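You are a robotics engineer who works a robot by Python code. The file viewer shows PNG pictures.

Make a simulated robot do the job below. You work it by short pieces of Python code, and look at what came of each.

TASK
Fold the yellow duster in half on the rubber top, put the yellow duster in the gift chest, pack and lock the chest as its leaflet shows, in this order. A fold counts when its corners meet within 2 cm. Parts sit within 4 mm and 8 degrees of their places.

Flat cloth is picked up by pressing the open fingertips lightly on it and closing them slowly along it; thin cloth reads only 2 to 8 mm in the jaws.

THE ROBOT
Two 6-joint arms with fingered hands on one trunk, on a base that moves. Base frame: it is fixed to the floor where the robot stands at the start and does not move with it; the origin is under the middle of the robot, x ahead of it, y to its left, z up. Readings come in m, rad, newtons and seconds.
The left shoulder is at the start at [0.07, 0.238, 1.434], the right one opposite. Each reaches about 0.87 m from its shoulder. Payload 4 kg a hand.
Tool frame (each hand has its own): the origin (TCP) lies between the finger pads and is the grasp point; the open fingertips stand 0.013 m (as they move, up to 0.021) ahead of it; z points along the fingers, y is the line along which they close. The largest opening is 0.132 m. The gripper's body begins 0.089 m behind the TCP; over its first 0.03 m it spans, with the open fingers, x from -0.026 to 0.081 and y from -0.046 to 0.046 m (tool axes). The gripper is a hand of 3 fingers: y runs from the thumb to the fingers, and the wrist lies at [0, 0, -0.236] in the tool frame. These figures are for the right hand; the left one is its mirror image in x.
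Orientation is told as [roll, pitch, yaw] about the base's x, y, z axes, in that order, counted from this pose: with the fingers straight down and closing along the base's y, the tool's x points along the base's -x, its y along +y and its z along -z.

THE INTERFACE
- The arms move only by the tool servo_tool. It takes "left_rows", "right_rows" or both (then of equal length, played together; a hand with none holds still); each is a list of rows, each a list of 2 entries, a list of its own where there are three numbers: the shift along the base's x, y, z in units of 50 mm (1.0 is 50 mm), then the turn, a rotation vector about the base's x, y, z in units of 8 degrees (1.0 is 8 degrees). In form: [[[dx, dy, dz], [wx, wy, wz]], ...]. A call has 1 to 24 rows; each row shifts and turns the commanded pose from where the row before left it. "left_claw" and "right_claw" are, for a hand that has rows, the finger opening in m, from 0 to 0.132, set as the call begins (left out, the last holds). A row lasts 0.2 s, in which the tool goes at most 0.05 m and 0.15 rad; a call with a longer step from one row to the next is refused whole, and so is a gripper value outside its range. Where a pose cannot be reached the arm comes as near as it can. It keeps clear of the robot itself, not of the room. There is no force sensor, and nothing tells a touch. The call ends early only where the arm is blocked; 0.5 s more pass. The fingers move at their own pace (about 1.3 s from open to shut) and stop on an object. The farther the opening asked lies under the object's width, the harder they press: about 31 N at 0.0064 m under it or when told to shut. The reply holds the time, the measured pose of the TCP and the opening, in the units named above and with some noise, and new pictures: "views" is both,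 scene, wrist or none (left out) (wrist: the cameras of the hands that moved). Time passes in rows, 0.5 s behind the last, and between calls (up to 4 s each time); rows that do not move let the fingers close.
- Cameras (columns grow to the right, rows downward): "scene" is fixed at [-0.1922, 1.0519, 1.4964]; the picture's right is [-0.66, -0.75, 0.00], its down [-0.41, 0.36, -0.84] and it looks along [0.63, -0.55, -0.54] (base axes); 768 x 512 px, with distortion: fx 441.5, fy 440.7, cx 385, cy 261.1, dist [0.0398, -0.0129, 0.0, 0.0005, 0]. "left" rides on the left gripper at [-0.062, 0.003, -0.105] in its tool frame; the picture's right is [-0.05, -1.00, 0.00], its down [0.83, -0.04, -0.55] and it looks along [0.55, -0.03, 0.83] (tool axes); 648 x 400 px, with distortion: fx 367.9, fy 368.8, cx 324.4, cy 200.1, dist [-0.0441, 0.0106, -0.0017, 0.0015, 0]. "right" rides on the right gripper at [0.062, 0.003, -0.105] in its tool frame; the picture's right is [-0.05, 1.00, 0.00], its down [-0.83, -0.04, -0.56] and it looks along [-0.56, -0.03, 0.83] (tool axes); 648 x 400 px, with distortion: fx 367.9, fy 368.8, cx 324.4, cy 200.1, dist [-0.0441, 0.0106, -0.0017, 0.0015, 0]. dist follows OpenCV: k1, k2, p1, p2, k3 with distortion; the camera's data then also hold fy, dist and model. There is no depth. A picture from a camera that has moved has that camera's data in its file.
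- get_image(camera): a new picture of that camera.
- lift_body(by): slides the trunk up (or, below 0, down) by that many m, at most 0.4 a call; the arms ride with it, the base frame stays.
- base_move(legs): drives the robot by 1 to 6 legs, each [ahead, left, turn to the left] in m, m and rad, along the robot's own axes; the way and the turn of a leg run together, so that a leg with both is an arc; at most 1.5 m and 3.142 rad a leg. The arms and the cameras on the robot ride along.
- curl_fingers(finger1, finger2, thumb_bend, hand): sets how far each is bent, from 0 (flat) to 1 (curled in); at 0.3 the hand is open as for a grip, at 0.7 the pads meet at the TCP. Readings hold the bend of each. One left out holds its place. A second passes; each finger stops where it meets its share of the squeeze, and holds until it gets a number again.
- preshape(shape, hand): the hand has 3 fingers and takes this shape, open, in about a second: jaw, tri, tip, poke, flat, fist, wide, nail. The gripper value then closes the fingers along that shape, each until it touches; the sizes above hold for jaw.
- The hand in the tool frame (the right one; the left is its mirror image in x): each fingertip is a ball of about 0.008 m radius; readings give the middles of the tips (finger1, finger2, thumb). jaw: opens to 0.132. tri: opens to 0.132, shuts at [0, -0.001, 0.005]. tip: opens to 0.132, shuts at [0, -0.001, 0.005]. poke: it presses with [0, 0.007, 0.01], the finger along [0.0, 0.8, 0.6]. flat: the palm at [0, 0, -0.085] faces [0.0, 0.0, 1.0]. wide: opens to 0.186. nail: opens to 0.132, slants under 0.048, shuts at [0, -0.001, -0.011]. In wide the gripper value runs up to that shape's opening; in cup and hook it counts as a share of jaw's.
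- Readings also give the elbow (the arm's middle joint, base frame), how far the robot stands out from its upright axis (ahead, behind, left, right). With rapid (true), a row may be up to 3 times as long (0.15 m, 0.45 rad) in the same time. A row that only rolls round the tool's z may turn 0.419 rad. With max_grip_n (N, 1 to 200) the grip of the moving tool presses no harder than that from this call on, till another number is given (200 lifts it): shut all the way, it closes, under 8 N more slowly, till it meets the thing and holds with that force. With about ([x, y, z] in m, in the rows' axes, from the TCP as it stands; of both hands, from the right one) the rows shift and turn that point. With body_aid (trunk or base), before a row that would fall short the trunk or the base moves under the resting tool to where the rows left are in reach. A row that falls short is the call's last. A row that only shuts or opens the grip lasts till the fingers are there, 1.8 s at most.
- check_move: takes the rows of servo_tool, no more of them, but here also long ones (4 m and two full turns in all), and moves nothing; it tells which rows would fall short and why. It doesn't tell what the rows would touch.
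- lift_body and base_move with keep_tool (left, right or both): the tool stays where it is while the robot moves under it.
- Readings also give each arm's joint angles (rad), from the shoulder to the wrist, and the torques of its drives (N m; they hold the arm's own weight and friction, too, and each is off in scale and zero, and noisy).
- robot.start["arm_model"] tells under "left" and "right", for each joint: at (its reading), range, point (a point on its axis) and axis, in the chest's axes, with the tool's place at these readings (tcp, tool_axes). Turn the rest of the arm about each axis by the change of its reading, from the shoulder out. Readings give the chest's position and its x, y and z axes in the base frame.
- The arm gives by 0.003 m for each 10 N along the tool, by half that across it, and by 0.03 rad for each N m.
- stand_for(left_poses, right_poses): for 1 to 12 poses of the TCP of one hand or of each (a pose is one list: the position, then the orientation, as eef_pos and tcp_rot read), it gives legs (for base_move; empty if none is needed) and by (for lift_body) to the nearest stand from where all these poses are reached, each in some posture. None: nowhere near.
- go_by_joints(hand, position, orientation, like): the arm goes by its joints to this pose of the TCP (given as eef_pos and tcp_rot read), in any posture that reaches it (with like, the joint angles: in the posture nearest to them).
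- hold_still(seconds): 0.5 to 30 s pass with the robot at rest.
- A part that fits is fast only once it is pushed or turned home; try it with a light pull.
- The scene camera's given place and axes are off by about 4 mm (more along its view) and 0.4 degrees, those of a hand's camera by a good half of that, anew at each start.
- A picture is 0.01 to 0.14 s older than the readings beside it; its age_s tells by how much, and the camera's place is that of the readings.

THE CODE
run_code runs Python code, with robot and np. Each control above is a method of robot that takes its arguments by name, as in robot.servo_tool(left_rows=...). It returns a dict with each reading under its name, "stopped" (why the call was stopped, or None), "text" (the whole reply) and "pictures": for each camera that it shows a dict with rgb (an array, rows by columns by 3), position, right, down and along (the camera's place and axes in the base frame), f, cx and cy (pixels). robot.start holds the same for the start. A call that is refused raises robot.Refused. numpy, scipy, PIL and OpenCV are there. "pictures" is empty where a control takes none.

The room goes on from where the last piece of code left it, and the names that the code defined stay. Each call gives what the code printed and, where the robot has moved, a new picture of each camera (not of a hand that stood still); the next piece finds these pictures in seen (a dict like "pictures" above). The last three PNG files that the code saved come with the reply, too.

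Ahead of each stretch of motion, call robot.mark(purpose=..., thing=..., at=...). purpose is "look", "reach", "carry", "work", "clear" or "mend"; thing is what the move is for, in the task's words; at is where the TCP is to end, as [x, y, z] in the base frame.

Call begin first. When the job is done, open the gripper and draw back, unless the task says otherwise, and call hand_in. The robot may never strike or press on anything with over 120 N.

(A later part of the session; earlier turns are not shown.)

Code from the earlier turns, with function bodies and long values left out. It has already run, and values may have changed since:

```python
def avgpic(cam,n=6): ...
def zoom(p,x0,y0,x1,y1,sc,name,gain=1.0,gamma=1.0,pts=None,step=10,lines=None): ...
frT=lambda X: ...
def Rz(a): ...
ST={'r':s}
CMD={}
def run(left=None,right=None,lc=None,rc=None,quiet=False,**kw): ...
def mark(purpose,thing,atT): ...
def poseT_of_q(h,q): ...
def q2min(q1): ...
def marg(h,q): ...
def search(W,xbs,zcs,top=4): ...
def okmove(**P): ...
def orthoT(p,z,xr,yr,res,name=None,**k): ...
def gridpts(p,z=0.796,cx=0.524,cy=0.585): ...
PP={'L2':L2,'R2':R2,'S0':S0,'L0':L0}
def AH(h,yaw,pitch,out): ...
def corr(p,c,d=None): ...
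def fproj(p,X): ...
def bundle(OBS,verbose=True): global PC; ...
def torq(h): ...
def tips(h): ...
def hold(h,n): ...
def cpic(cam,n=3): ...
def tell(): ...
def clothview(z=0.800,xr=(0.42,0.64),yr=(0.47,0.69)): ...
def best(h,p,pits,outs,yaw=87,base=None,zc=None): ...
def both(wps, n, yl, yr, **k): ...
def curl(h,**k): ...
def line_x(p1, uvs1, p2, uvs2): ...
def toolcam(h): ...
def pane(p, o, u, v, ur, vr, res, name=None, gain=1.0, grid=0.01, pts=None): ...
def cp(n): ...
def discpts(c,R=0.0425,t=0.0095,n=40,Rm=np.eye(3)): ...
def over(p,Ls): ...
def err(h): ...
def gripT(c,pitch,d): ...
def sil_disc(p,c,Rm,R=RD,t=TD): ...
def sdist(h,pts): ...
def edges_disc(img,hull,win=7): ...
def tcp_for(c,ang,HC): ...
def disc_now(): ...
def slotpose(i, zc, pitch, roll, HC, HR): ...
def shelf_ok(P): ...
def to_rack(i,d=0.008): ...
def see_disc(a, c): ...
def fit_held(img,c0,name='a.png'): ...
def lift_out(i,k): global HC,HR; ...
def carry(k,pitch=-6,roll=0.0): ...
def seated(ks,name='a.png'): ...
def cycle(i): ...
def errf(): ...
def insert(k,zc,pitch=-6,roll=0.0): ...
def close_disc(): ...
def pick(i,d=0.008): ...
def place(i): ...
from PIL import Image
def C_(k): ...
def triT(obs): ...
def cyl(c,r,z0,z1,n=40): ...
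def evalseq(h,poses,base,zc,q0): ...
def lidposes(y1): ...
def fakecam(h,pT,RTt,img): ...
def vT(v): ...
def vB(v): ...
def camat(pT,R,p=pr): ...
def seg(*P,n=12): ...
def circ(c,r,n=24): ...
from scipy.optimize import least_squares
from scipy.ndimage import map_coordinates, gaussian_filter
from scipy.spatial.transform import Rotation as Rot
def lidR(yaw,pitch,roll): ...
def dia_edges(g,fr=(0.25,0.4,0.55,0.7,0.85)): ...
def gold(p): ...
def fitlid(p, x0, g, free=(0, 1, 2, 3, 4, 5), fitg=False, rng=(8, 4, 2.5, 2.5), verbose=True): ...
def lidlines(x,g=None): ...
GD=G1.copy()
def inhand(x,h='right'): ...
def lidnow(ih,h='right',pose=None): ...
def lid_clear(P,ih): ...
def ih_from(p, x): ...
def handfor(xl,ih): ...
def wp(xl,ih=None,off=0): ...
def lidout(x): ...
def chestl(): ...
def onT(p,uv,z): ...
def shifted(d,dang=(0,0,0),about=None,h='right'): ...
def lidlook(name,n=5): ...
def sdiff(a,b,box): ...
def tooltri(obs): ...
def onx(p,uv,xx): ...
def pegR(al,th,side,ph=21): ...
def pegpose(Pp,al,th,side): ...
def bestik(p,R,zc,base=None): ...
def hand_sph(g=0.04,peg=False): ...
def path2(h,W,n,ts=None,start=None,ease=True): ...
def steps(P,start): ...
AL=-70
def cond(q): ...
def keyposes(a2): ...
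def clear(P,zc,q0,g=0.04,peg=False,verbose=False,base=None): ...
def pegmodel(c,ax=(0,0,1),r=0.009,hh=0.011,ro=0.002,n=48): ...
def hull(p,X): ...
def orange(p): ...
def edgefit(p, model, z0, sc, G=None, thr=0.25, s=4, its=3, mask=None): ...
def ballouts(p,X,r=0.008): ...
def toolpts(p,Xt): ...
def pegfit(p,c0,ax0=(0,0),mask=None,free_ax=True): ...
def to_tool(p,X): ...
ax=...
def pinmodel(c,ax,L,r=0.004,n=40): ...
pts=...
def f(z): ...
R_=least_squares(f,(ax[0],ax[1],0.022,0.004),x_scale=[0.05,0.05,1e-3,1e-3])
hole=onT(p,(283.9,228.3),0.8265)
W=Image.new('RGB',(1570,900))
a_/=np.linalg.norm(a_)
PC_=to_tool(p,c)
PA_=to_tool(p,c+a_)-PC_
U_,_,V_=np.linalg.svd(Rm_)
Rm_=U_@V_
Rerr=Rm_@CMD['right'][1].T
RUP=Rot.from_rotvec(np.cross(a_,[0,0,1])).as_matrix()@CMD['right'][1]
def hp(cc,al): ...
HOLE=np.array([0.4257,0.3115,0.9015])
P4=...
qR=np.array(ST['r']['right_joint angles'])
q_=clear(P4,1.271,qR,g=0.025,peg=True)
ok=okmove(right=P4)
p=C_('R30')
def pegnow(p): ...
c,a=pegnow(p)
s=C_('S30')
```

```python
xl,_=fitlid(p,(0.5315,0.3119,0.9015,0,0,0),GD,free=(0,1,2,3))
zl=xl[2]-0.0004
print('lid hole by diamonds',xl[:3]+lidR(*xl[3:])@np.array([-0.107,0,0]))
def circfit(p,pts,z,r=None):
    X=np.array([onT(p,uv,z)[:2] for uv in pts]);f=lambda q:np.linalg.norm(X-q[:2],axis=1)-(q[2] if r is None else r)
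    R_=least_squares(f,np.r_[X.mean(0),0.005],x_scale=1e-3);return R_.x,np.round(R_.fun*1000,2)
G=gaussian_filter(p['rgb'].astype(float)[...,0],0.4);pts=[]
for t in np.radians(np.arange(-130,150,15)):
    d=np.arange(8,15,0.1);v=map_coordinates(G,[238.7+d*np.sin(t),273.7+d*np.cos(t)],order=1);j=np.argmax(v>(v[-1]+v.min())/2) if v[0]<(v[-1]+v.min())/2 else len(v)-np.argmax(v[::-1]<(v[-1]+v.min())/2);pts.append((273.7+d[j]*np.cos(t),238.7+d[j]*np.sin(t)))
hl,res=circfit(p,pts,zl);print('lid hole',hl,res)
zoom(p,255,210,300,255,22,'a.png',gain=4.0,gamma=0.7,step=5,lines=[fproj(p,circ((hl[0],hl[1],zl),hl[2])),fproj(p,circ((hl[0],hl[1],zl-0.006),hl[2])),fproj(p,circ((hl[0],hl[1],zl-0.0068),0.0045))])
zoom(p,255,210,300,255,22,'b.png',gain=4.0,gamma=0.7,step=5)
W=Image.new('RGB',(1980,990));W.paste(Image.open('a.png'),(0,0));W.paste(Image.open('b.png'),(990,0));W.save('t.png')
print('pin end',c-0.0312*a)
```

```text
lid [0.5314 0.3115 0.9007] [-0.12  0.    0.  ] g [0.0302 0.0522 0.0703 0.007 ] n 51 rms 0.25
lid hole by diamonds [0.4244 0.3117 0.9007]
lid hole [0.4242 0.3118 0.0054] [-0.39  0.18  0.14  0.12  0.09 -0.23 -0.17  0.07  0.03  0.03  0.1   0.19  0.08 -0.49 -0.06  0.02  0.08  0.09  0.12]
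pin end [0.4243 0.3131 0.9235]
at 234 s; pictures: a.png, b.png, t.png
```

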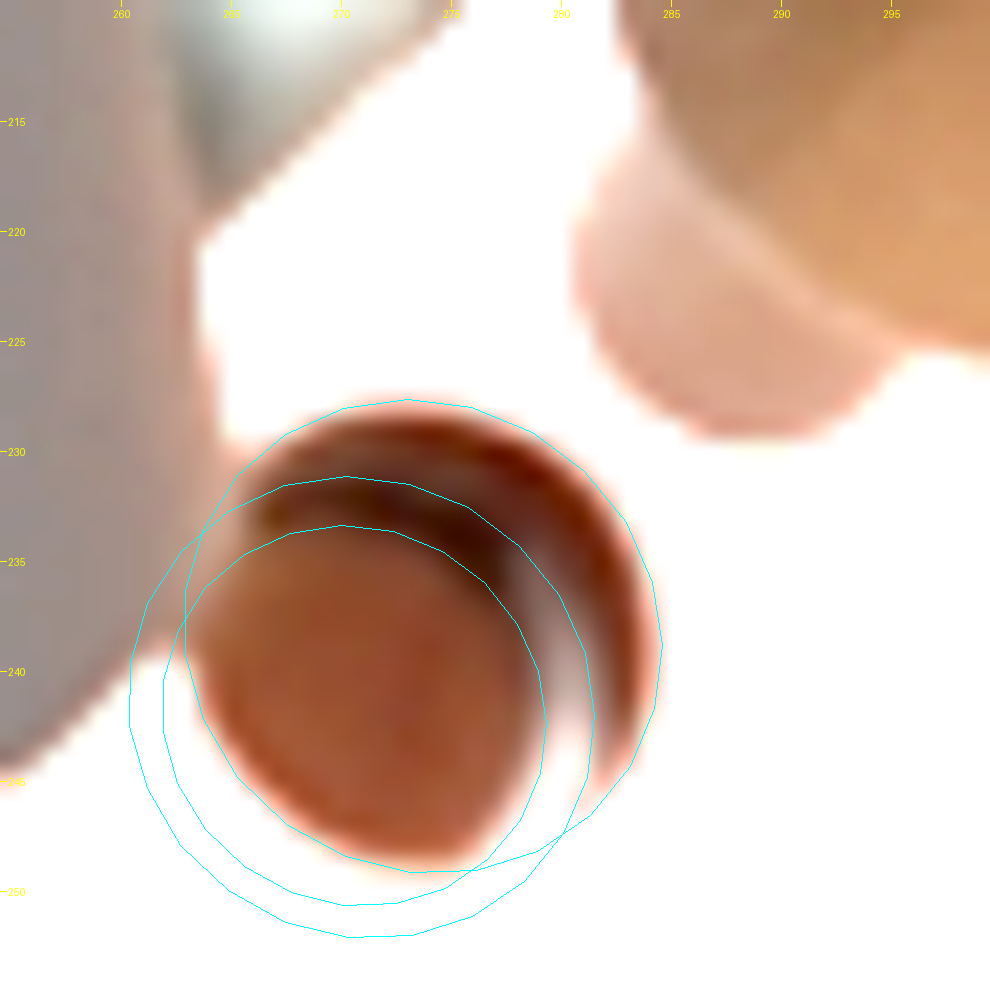

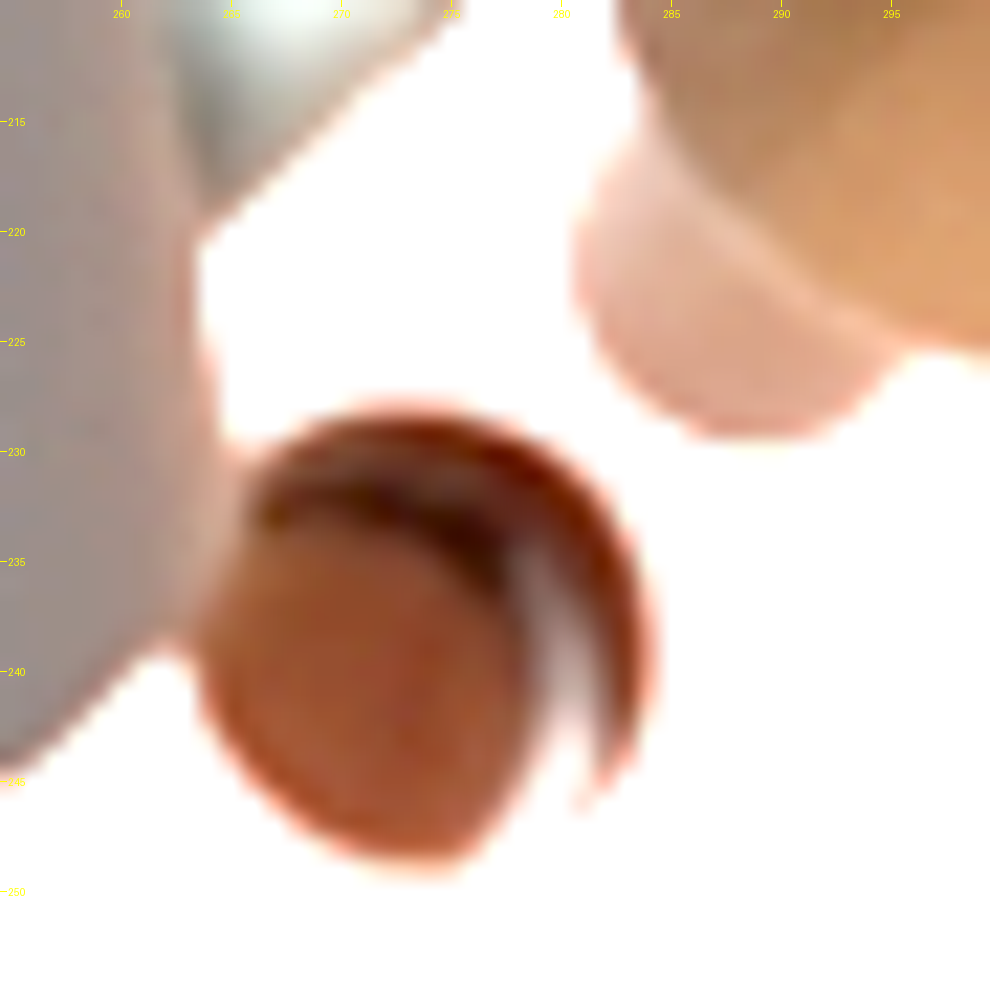

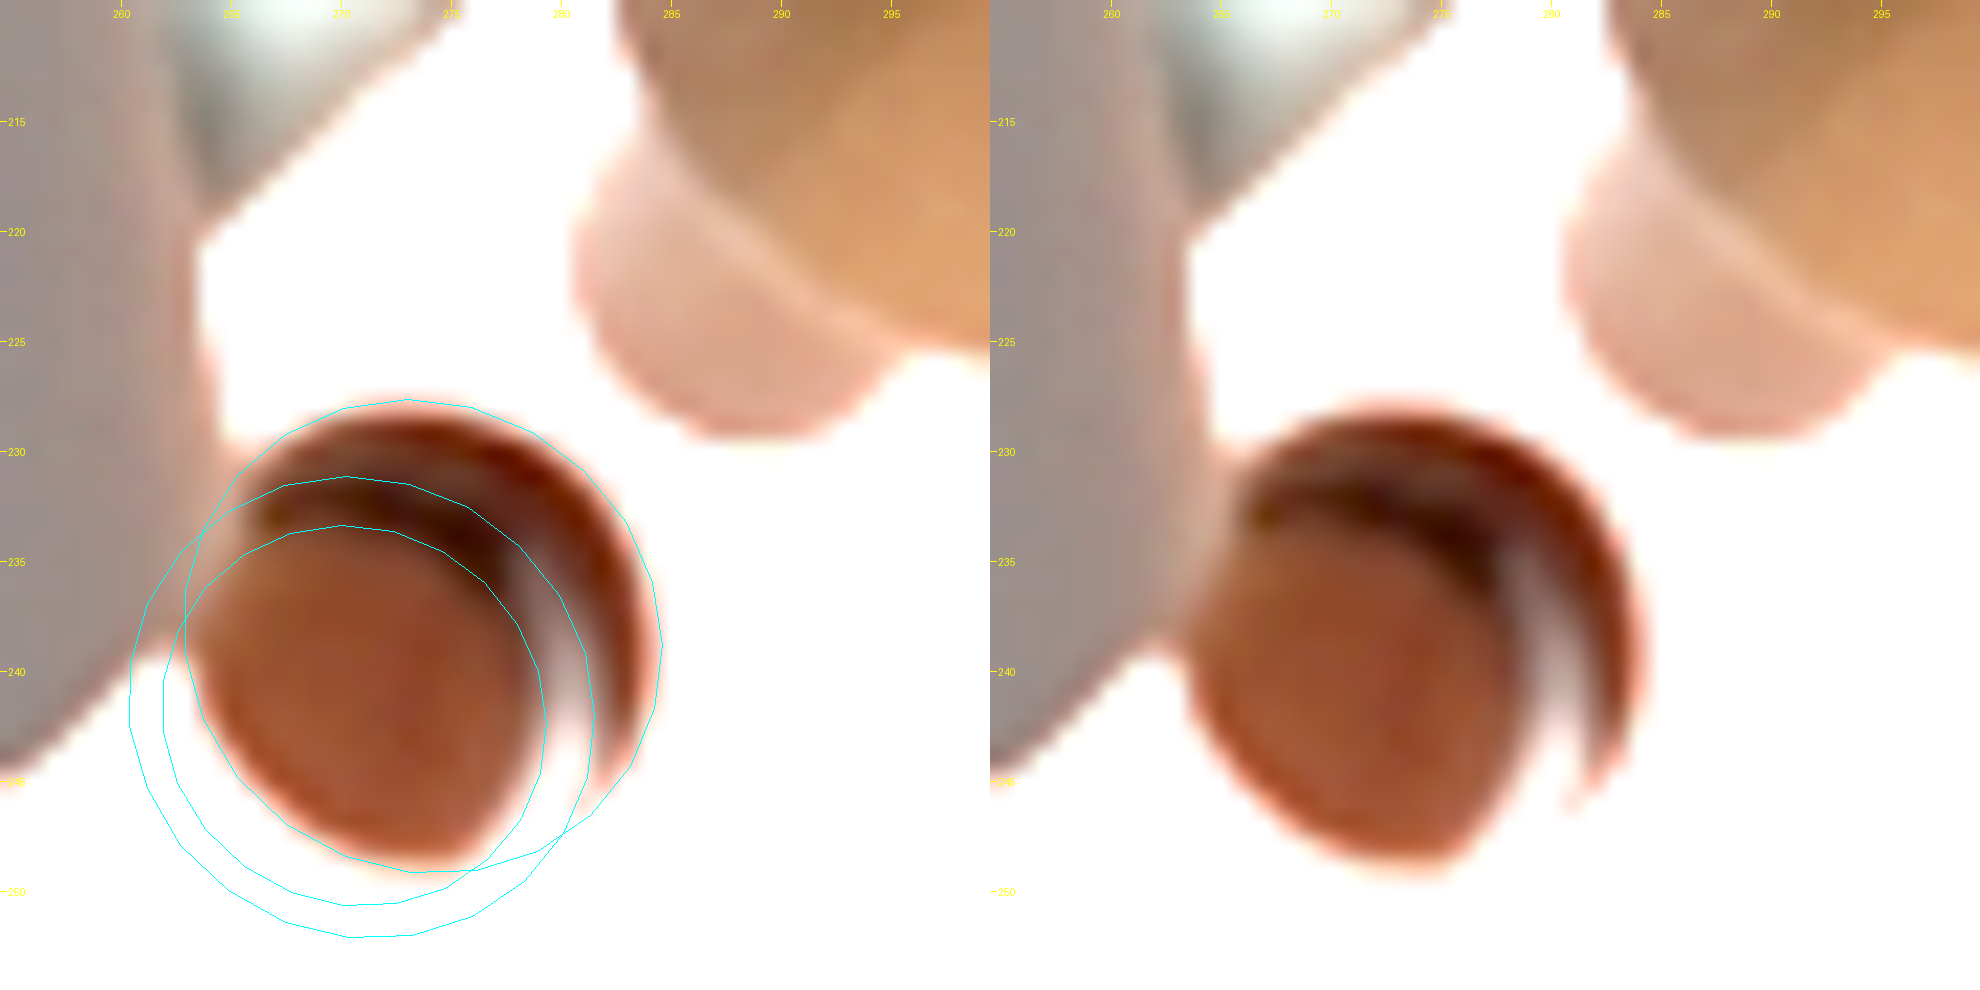

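```python
p0,R0c=CMD['right']
mark('work','peg',p0+[0,-0.001,-0.043])
P=path2('right',[(p0+[-0.0002,-0.0012,-0.018],R0c)],4)
run(right=P)
def holelook(name):
    PP[name]=avgpic('right',8);p=C_(name);c,a=pegnow(p)
    xl,_=fitlid(p,(0.5314,0.3115,0.9007,-0.1,0,0),GD,free=(0,1,2,3));h=xl[:3]+lidR(*xl[3:])@np.array([-0.1072,0,-0.0004]);print('hole',h,'pin end',c-0.0312*a,'axis',a,'head base over lid',round(c[2]-0.0112-h[2],4),'torq',torq('right'),ST['r']['right_fingertips'])
    zoom(p,240,140,370,270,8,'a.png',gain=1.6,step=10,lines=[hull(p,pegmodel(c,a,r=0.0089,hh=0.0112))[0],fproj(p,circ(c-0.0312*a,0.0038)),fproj(p,circ(h,0.0054))])
    s=cpic('scene',8);zoom(s,420,255,480,315,1040/60,'b.png',gain=1.5,step=10)
    W=Image.new('RGB',(2080,1040));W.paste(Image.open('a.png'),(0,0));W.paste(Image.open('b.png'),(1040,0));W.save('a.png');import os;os.remove('b.png');return p,c,a,h
p,c,a,h=holelook('R31')
```

```text
t 235.5 stopped None base [ 0.0235  0.173  31.8993] zc 1.271
right T [0.4243 0.3108 0.9479] err [-0.7 -0.3 -0.2] ypr [-35.8  22.8  55.9] gap 0.0249 q [-0.136  0.286  2.169  1.19  -1.433  0.143]
lid [0.5325 0.3115 0.9023] [-0.15  0.    0.  ] g [0.0302 0.0522 0.0703 0.007 ] n 45 rms 0.19
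hole [0.4253 0.3118 0.9019] pin end [0.4252 0.3116 0.907 ] axis [-0.005  -0.0025  1.    ] head base over lid 0.025 torq [ 4.32  2.24  5.87  0.33  0.61 -0.24] [[0.0115, 0.0229, 0.0046], [-0.0121, 0.0112, 0.0063], [0.0005, -0.0164, 0.0044]]
at 235 s; pictures: scene, right
```

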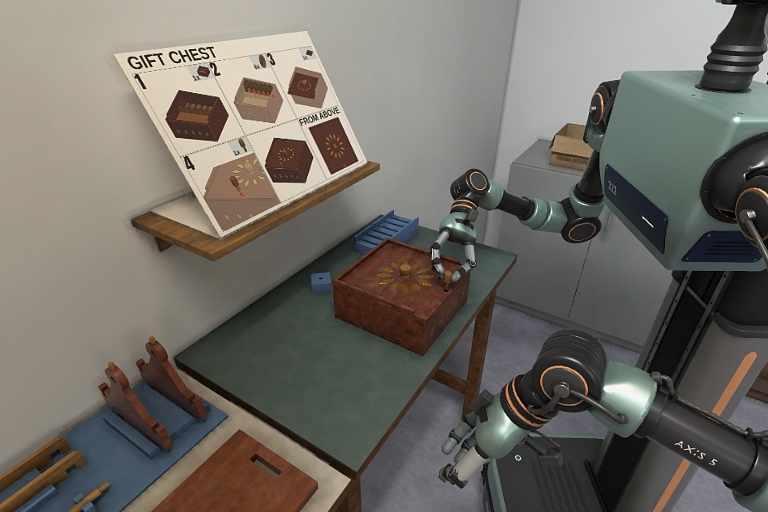

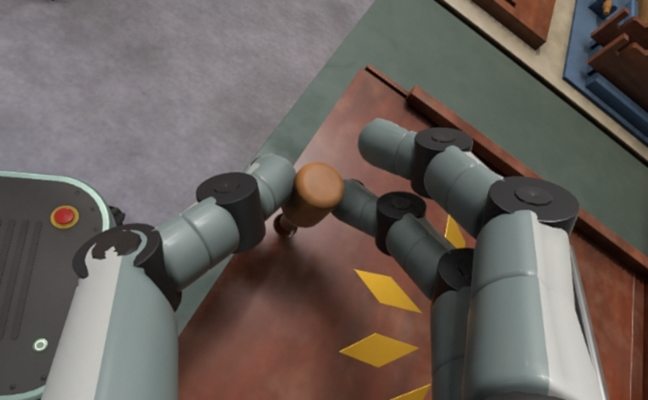

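```python
def holelook(name):
    PP[name]=avgpic('right',8);p=C_(name);c,a=pegnow(p)
    xl,_=fitlid(p,(0.532,0.3115,0.9015,-0.1,0,0),GD,free=(0,1,2,3));h=xl[:3]+lidR(*xl[3:])@np.array([-0.1072,0,-0.0004]);print('hole',h,'pin end',c-0.0312*a,'axis',a,'head base over lid',round(c[2]-0.0112-h[2],4),'torq',torq('right'),ST['r']['right_fingertips'])
    A=Image.fromarray(np.zeros((8,8,3),np.uint8))
    zoom(p,250,140,370,260,7.5,'a.png',gain=1.6,step=10,lines=[hull(p,pegmodel(c,a,r=0.0089,hh=0.0112))[0]]);A=Image.open('a.png').copy()
    s=cpic('scene',8);PP['S'+name[1:]]=s;zoom(s,420,255,480,315,15,'a.png',gain=1.5,step=10);Bm=Image.open('a.png').copy()
    W=Image.new('RGB',(1800,900));W.paste(A,(0,0));W.paste(Bm,(900,0));W.save('a.png');return p,c,a,h
p0,R0c=CMD['right']
P=path2('right',[(p0+[0.0001,0.0002,-0.017],R0c)],5)
run(right=P)
p,c,a,h=holelook('R32')
```

```text
t 236.8 stopped None base [ 0.0235  0.173  31.8993] zc 1.271
right T [0.4244 0.3112 0.9305] err [-0.7 -0.1 -0.6] ypr [-35.8  22.8  55.9] gap 0.0249 q [-0.155  0.272  2.131  1.183 -1.414  0.087]
lid [0.5329 0.312  0.9007] [-0.16  0.    0.  ] g [0.0302 0.0522 0.0703 0.007 ] n 29 rms 0.12
hole [0.4257 0.3123 0.9003] pin end [0.4257 0.3116 0.8881] axis [-0.0032 -0.0009  1.    ] head base over lid 0.0079 torq [ 3.77  1.43  5.79  0.35  0.66 -0.2 ] [[0.0115, 0.0229, 0.0046], [-0.0121, 0.0112, 0.0063], [0.0005, -0.0164, 0.0044]]
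at 237 s; pictures: scene, right, a.png
```

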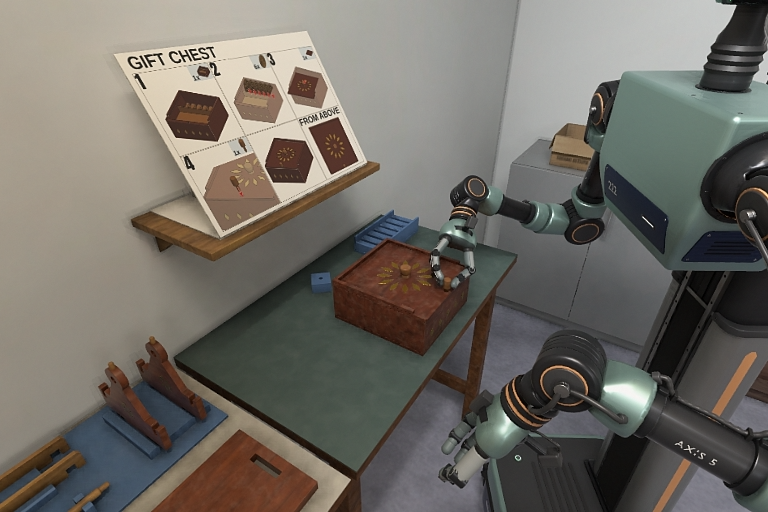

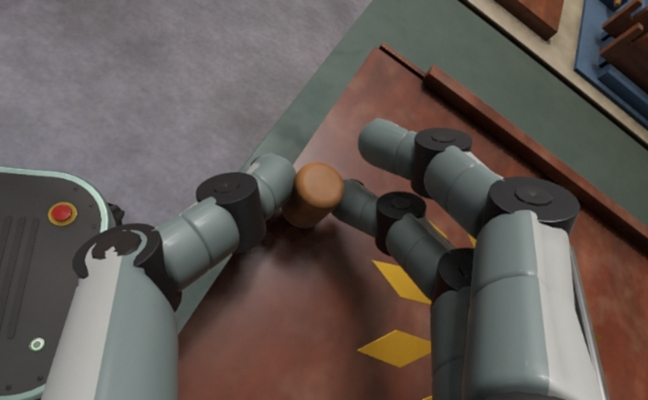

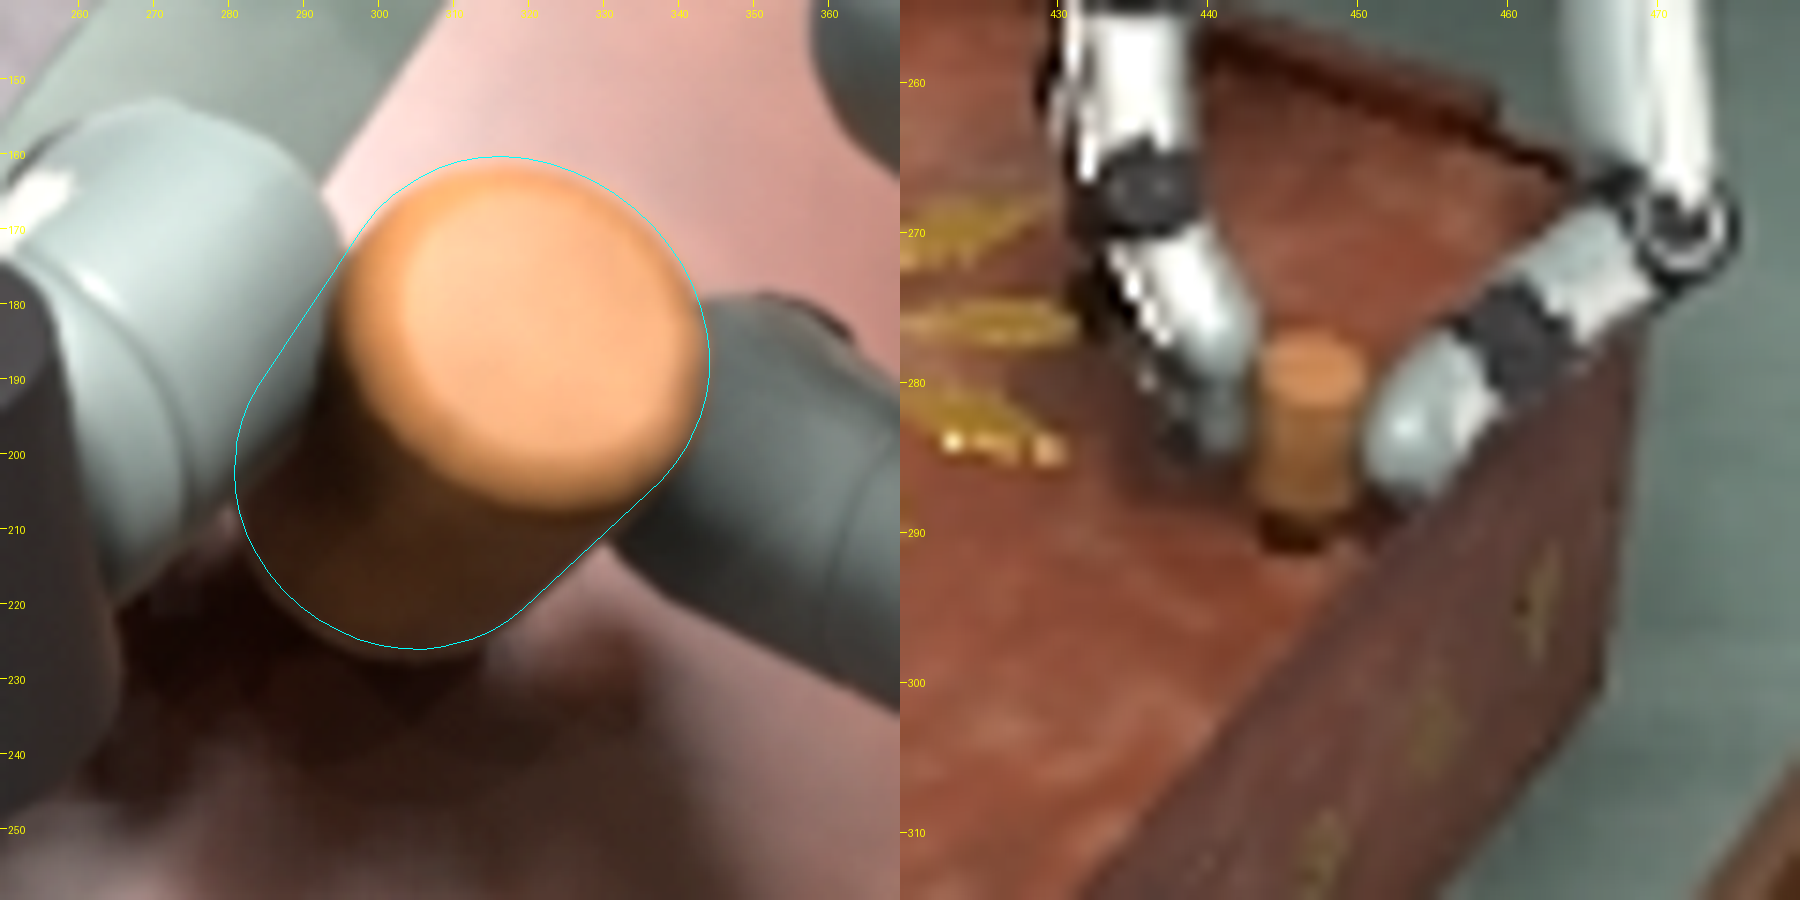

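```python
p0,R0c=CMD['right']
P=path2('right',[(p0+[0,0.0002,-0.0105],R0c)],4)
run(right=P)
p,c,a,h=holelook('R33')
```

```text
t 237.8 stopped None base [ 0.0235  0.173  31.8993] zc 1.2711
right T [0.4239 0.3099 0.9215] err [-1.2 -1.6  0.9] ypr [-35.7  22.8  56. ] gap 0.025 q [-0.166  0.264  2.11   1.182 -1.403  0.058]
lid [0.5314 0.3121 0.902 ] [-0.01  0.    0.  ] g [0.0302 0.0522 0.0703 0.007 ] n 32 rms 0.34
hole [0.4242 0.3121 0.9016] pin end [0.4242 0.3114 0.8805] axis [-0.0042 -0.0031  1.    ] head base over lid -0.0011 torq [ 2.81  3.11  5.13  0.05  0.46 -0.21] [[0.0115, 0.0229, 0.0046], [-0.0123, 0.0124, 0.0066], [0.0004, -0.0145, 0.004]]
at 238 s; pictures: scene, right, a.png
```

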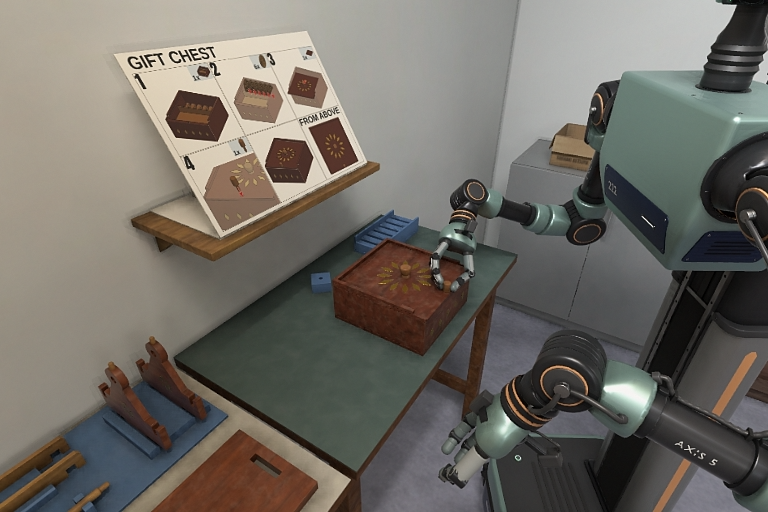

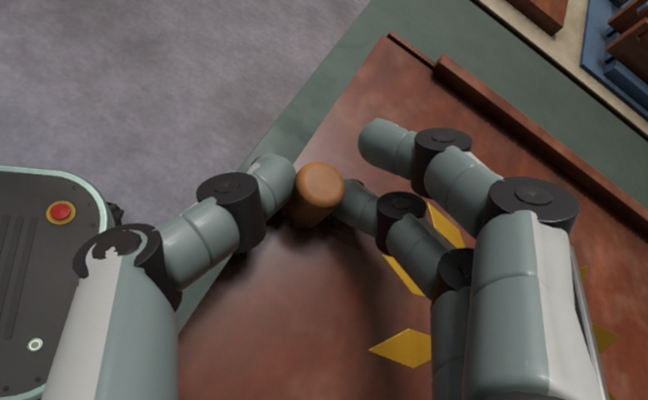

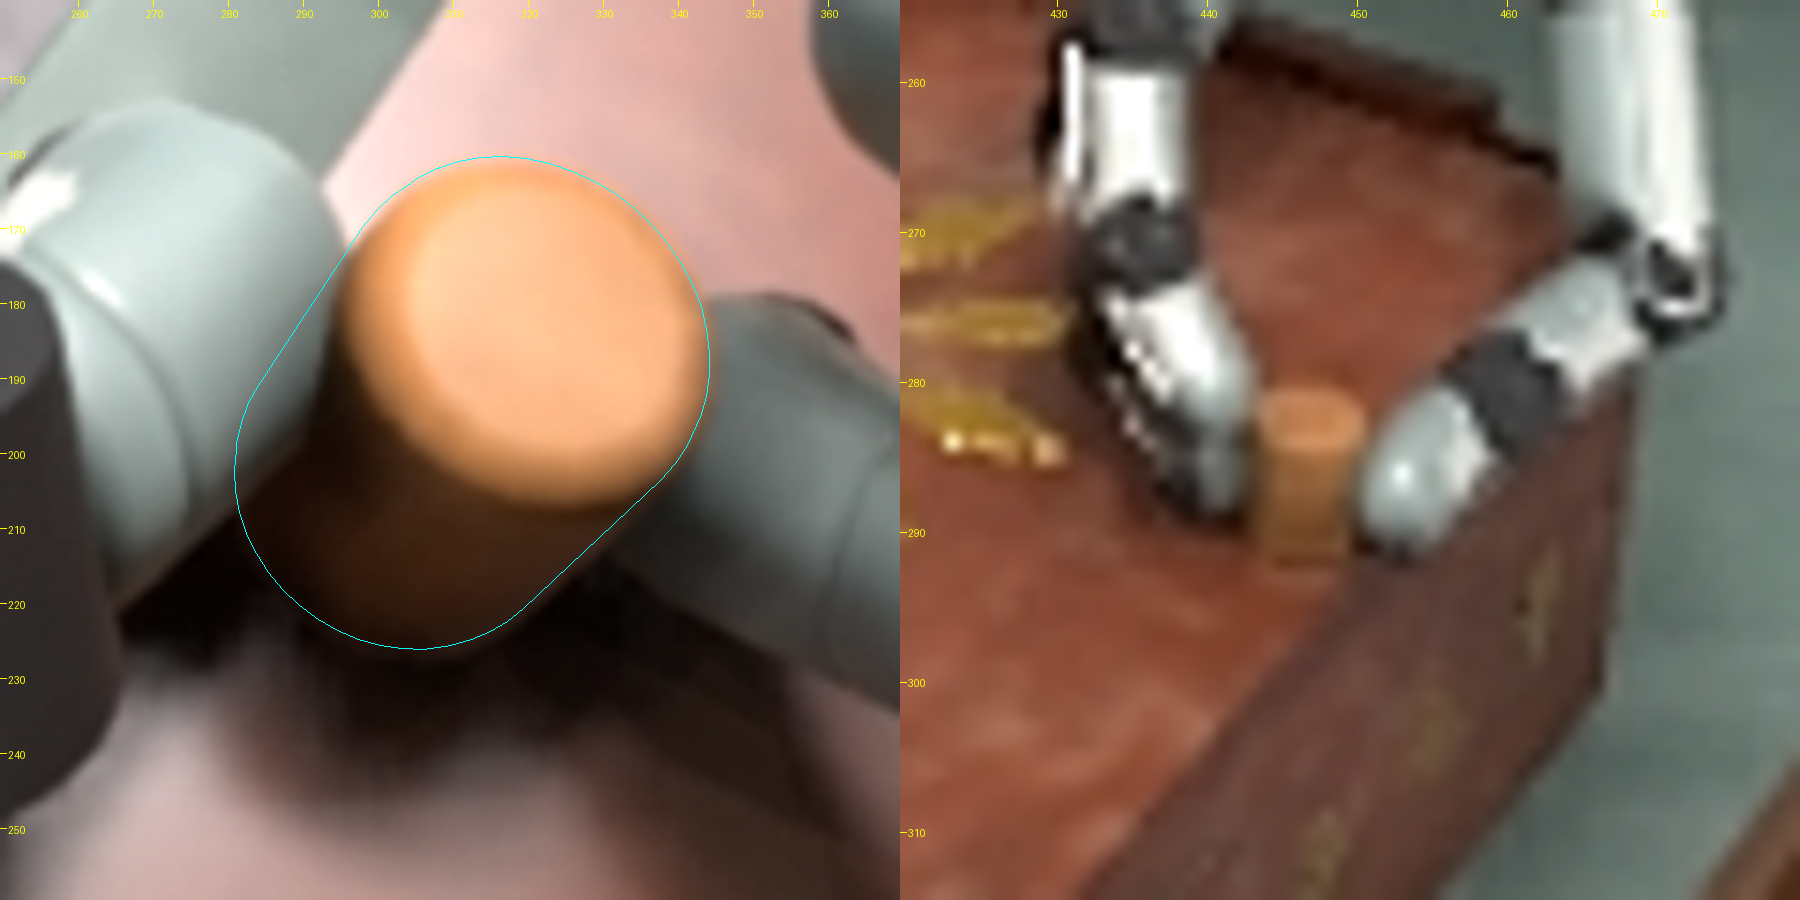

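```python
p0,R0c=CMD['right']
run(right=path2('right',[(p0+[0,0,-0.004],R0c)],2))
p,c,a,h=holelook('R34');Image.open('a.png').save('b.png')
run(right=path2('right',[(p0+[0,0,0.0048],R0c)],3))
p,c,a,h=holelook('R35')
print('peg top shift px',sdiff(PP['S33'],PP['S34'],(443,277,451,287)),sdiff(PP['S33'],PP['S35'],(443,277,451,287)))
```

```text
t 238.7 stopped None base [ 0.0235  0.173  31.8993] zc 1.2709
right T [0.4238 0.3103 0.9176] err [-1.2 -1.2  1. ] ypr [-35.6  22.7  56. ] gap 0.025 q [-0.168  0.26   2.101  1.18  -1.4    0.045]
lid [0.5324 0.3119 0.903 ] [-0.06  0.    0.  ] g [0.0302 0.0522 0.0703 0.007 ] n 29 rms 0.66
hole [0.4252 0.312  0.9026] pin end [0.4246 0.3114 0.8784] axis [-0.0047 -0.0059  1.    ] head base over lid -0.0042 torq [ 2.53  2.69  3.63 -0.78  0.16 -0.16] [[0.0115, 0.0229, 0.0046], [-0.0126, 0.0126, 0.0064], [0.0004, -0.0149, 0.0058]]
t 239.6 stopped None base [ 0.0235  0.173  31.8993] zc 1.2703
right T [0.4258 0.3113 0.9237] err [ 0.7 -0.2 -1.7] ypr [-35.8  22.8  55.9] gap 0.0248 q [-0.159  0.262  2.119  1.176 -1.412  0.072]
lid [0.5333 0.3119 0.9006] [-0.34  0.    0.  ] g [0.0302 0.0522 0.0703 0.007 ] n 31 rms 0.36
hole [0.4261 0.3125 0.9002] pin end [0.4257 0.3121 0.8831] axis [-0.0031 -0.0002  1.    ] head base over lid 0.0029 torq [ 4.87  2.17  6.57  0.32  0.56 -0.16] [[0.0115, 0.0229, 0.0046], [-0.0124, 0.0122, 0.0053], [-0.0004, -0.0168, 0.0063]]
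Traceback (most recent call last):
  File "code137", line 6, in <module>
    print('peg top shift px',sdiff(PP['S33'],PP['S34'],(443,277,451,287)),sdiff(PP['S33'],PP['S35'],(443,277,451,287)))
                                                                          ~~~~~^^^^^^^^^^^^^^^^^^^^^^^^^^^^^^^^^^^^^^^
  File "code106", line 10, in sdiff
    W=np.eye(2,3,dtype=np.float32);cc,W=cv2.findTransformECC(g(a),g(b),W,cv2.MOTION_TRANSLATION,(3,100,1e-6),None,1);return np.round(W[:,2],2)
                                        ~~~~~~~~~~~~~~~~~~~~^^^^^^^^^^^^^^^^^^^^^^^^^^^^^^^^^^^^^^^^^^^^^^^^^^^^^^^^
cv2.error: OpenCV(4.12.0) /io/opencv/modules/video/src/ecc.cpp:574: error: (-7:Iterations do not converge) NaN encountered. in function 'findTransformECC'
at 240 s; pictures: scene, right, b.png, a.png
```

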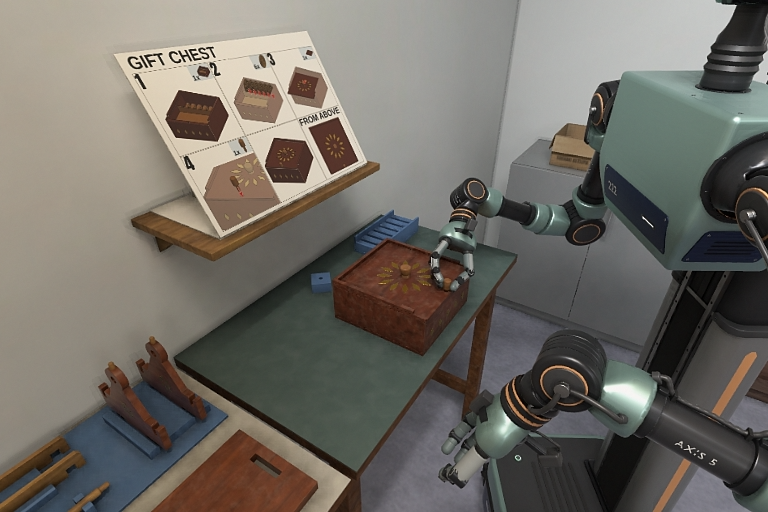

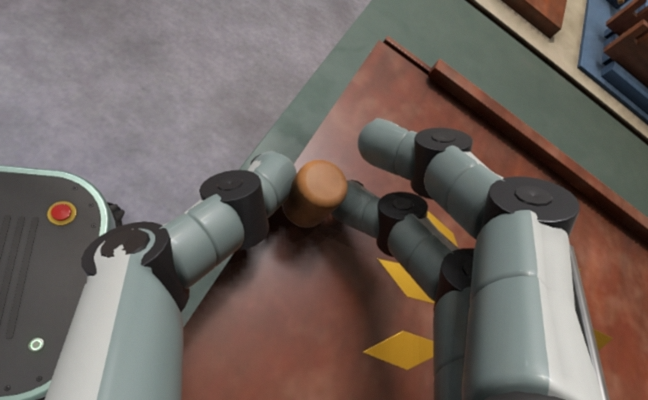

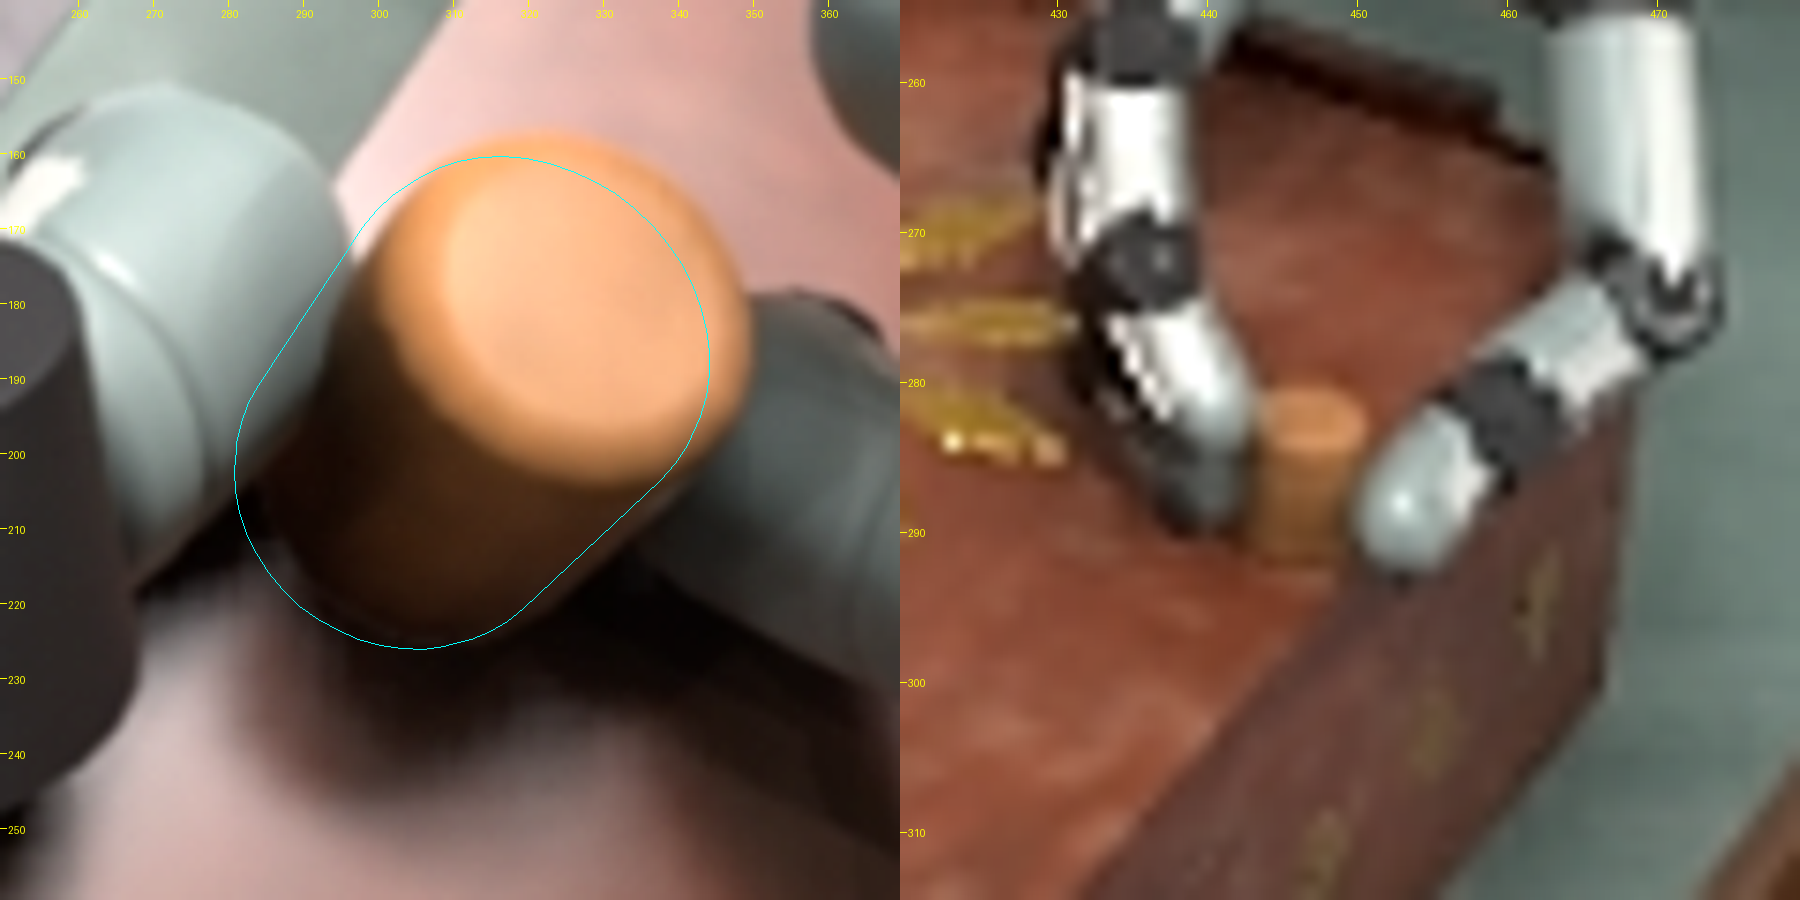

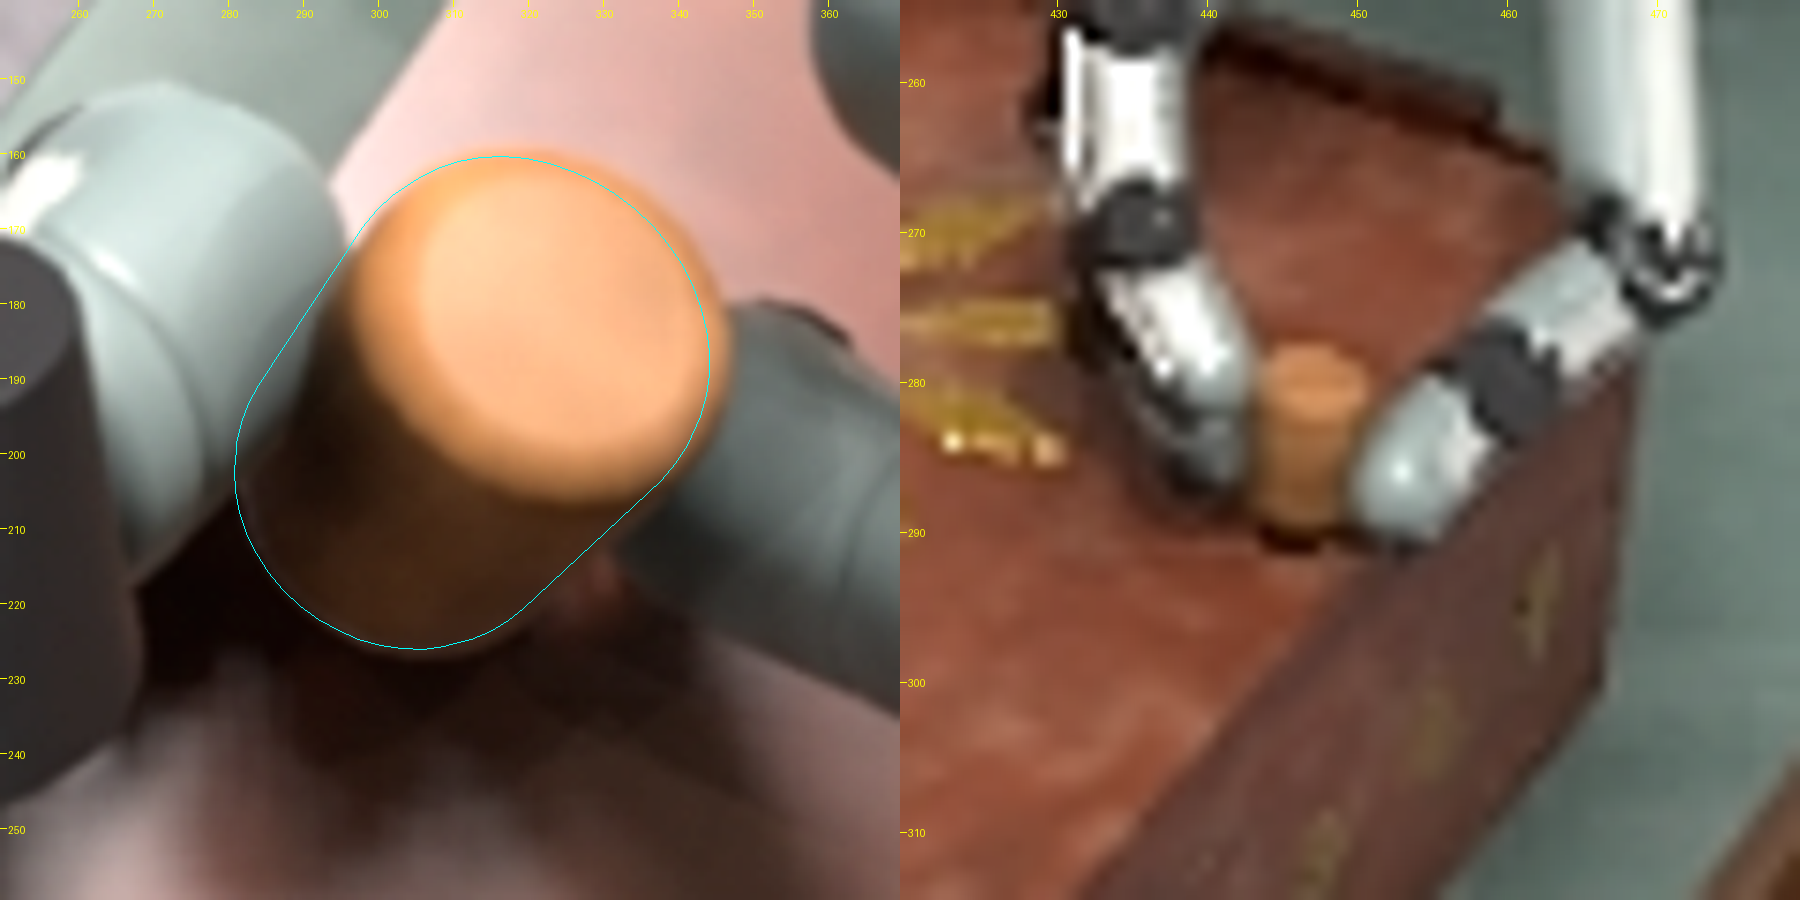

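```python
mark('mend','peg',CMD['right'][0])
r=curl('right',finger2=0.635);print(r['right_bend'],r['right_fingertips'])
p,c,a,h=holelook('R36');Image.open('a.png').save('b.png')
```

```text
[0.61, 0.63, 0.69] [[0.0115, 0.0229, 0.0046], [-0.0116, 0.0207, 0.0059], [0.0003, -0.0126, 0.0053]]
lid [0.5331 0.3119 0.9007] [-0.14  0.    0.  ] g [0.0302 0.0522 0.0703 0.007 ] n 37 rms 0.14
hole [0.4259 0.3122 0.9003] pin end [0.4259 0.3121 0.8829] axis [-0.0032 -0.0007  1.    ] head base over lid 0.0026 torq [ 4.2   2.76  5.97  0.35  0.66 -0.19] [[0.0115, 0.0229, 0.0046], [-0.0116, 0.0207, 0.0059], [0.0003, -0.0126, 0.0053]]
at 241 s; pictures: scene, a.png, b.png
```

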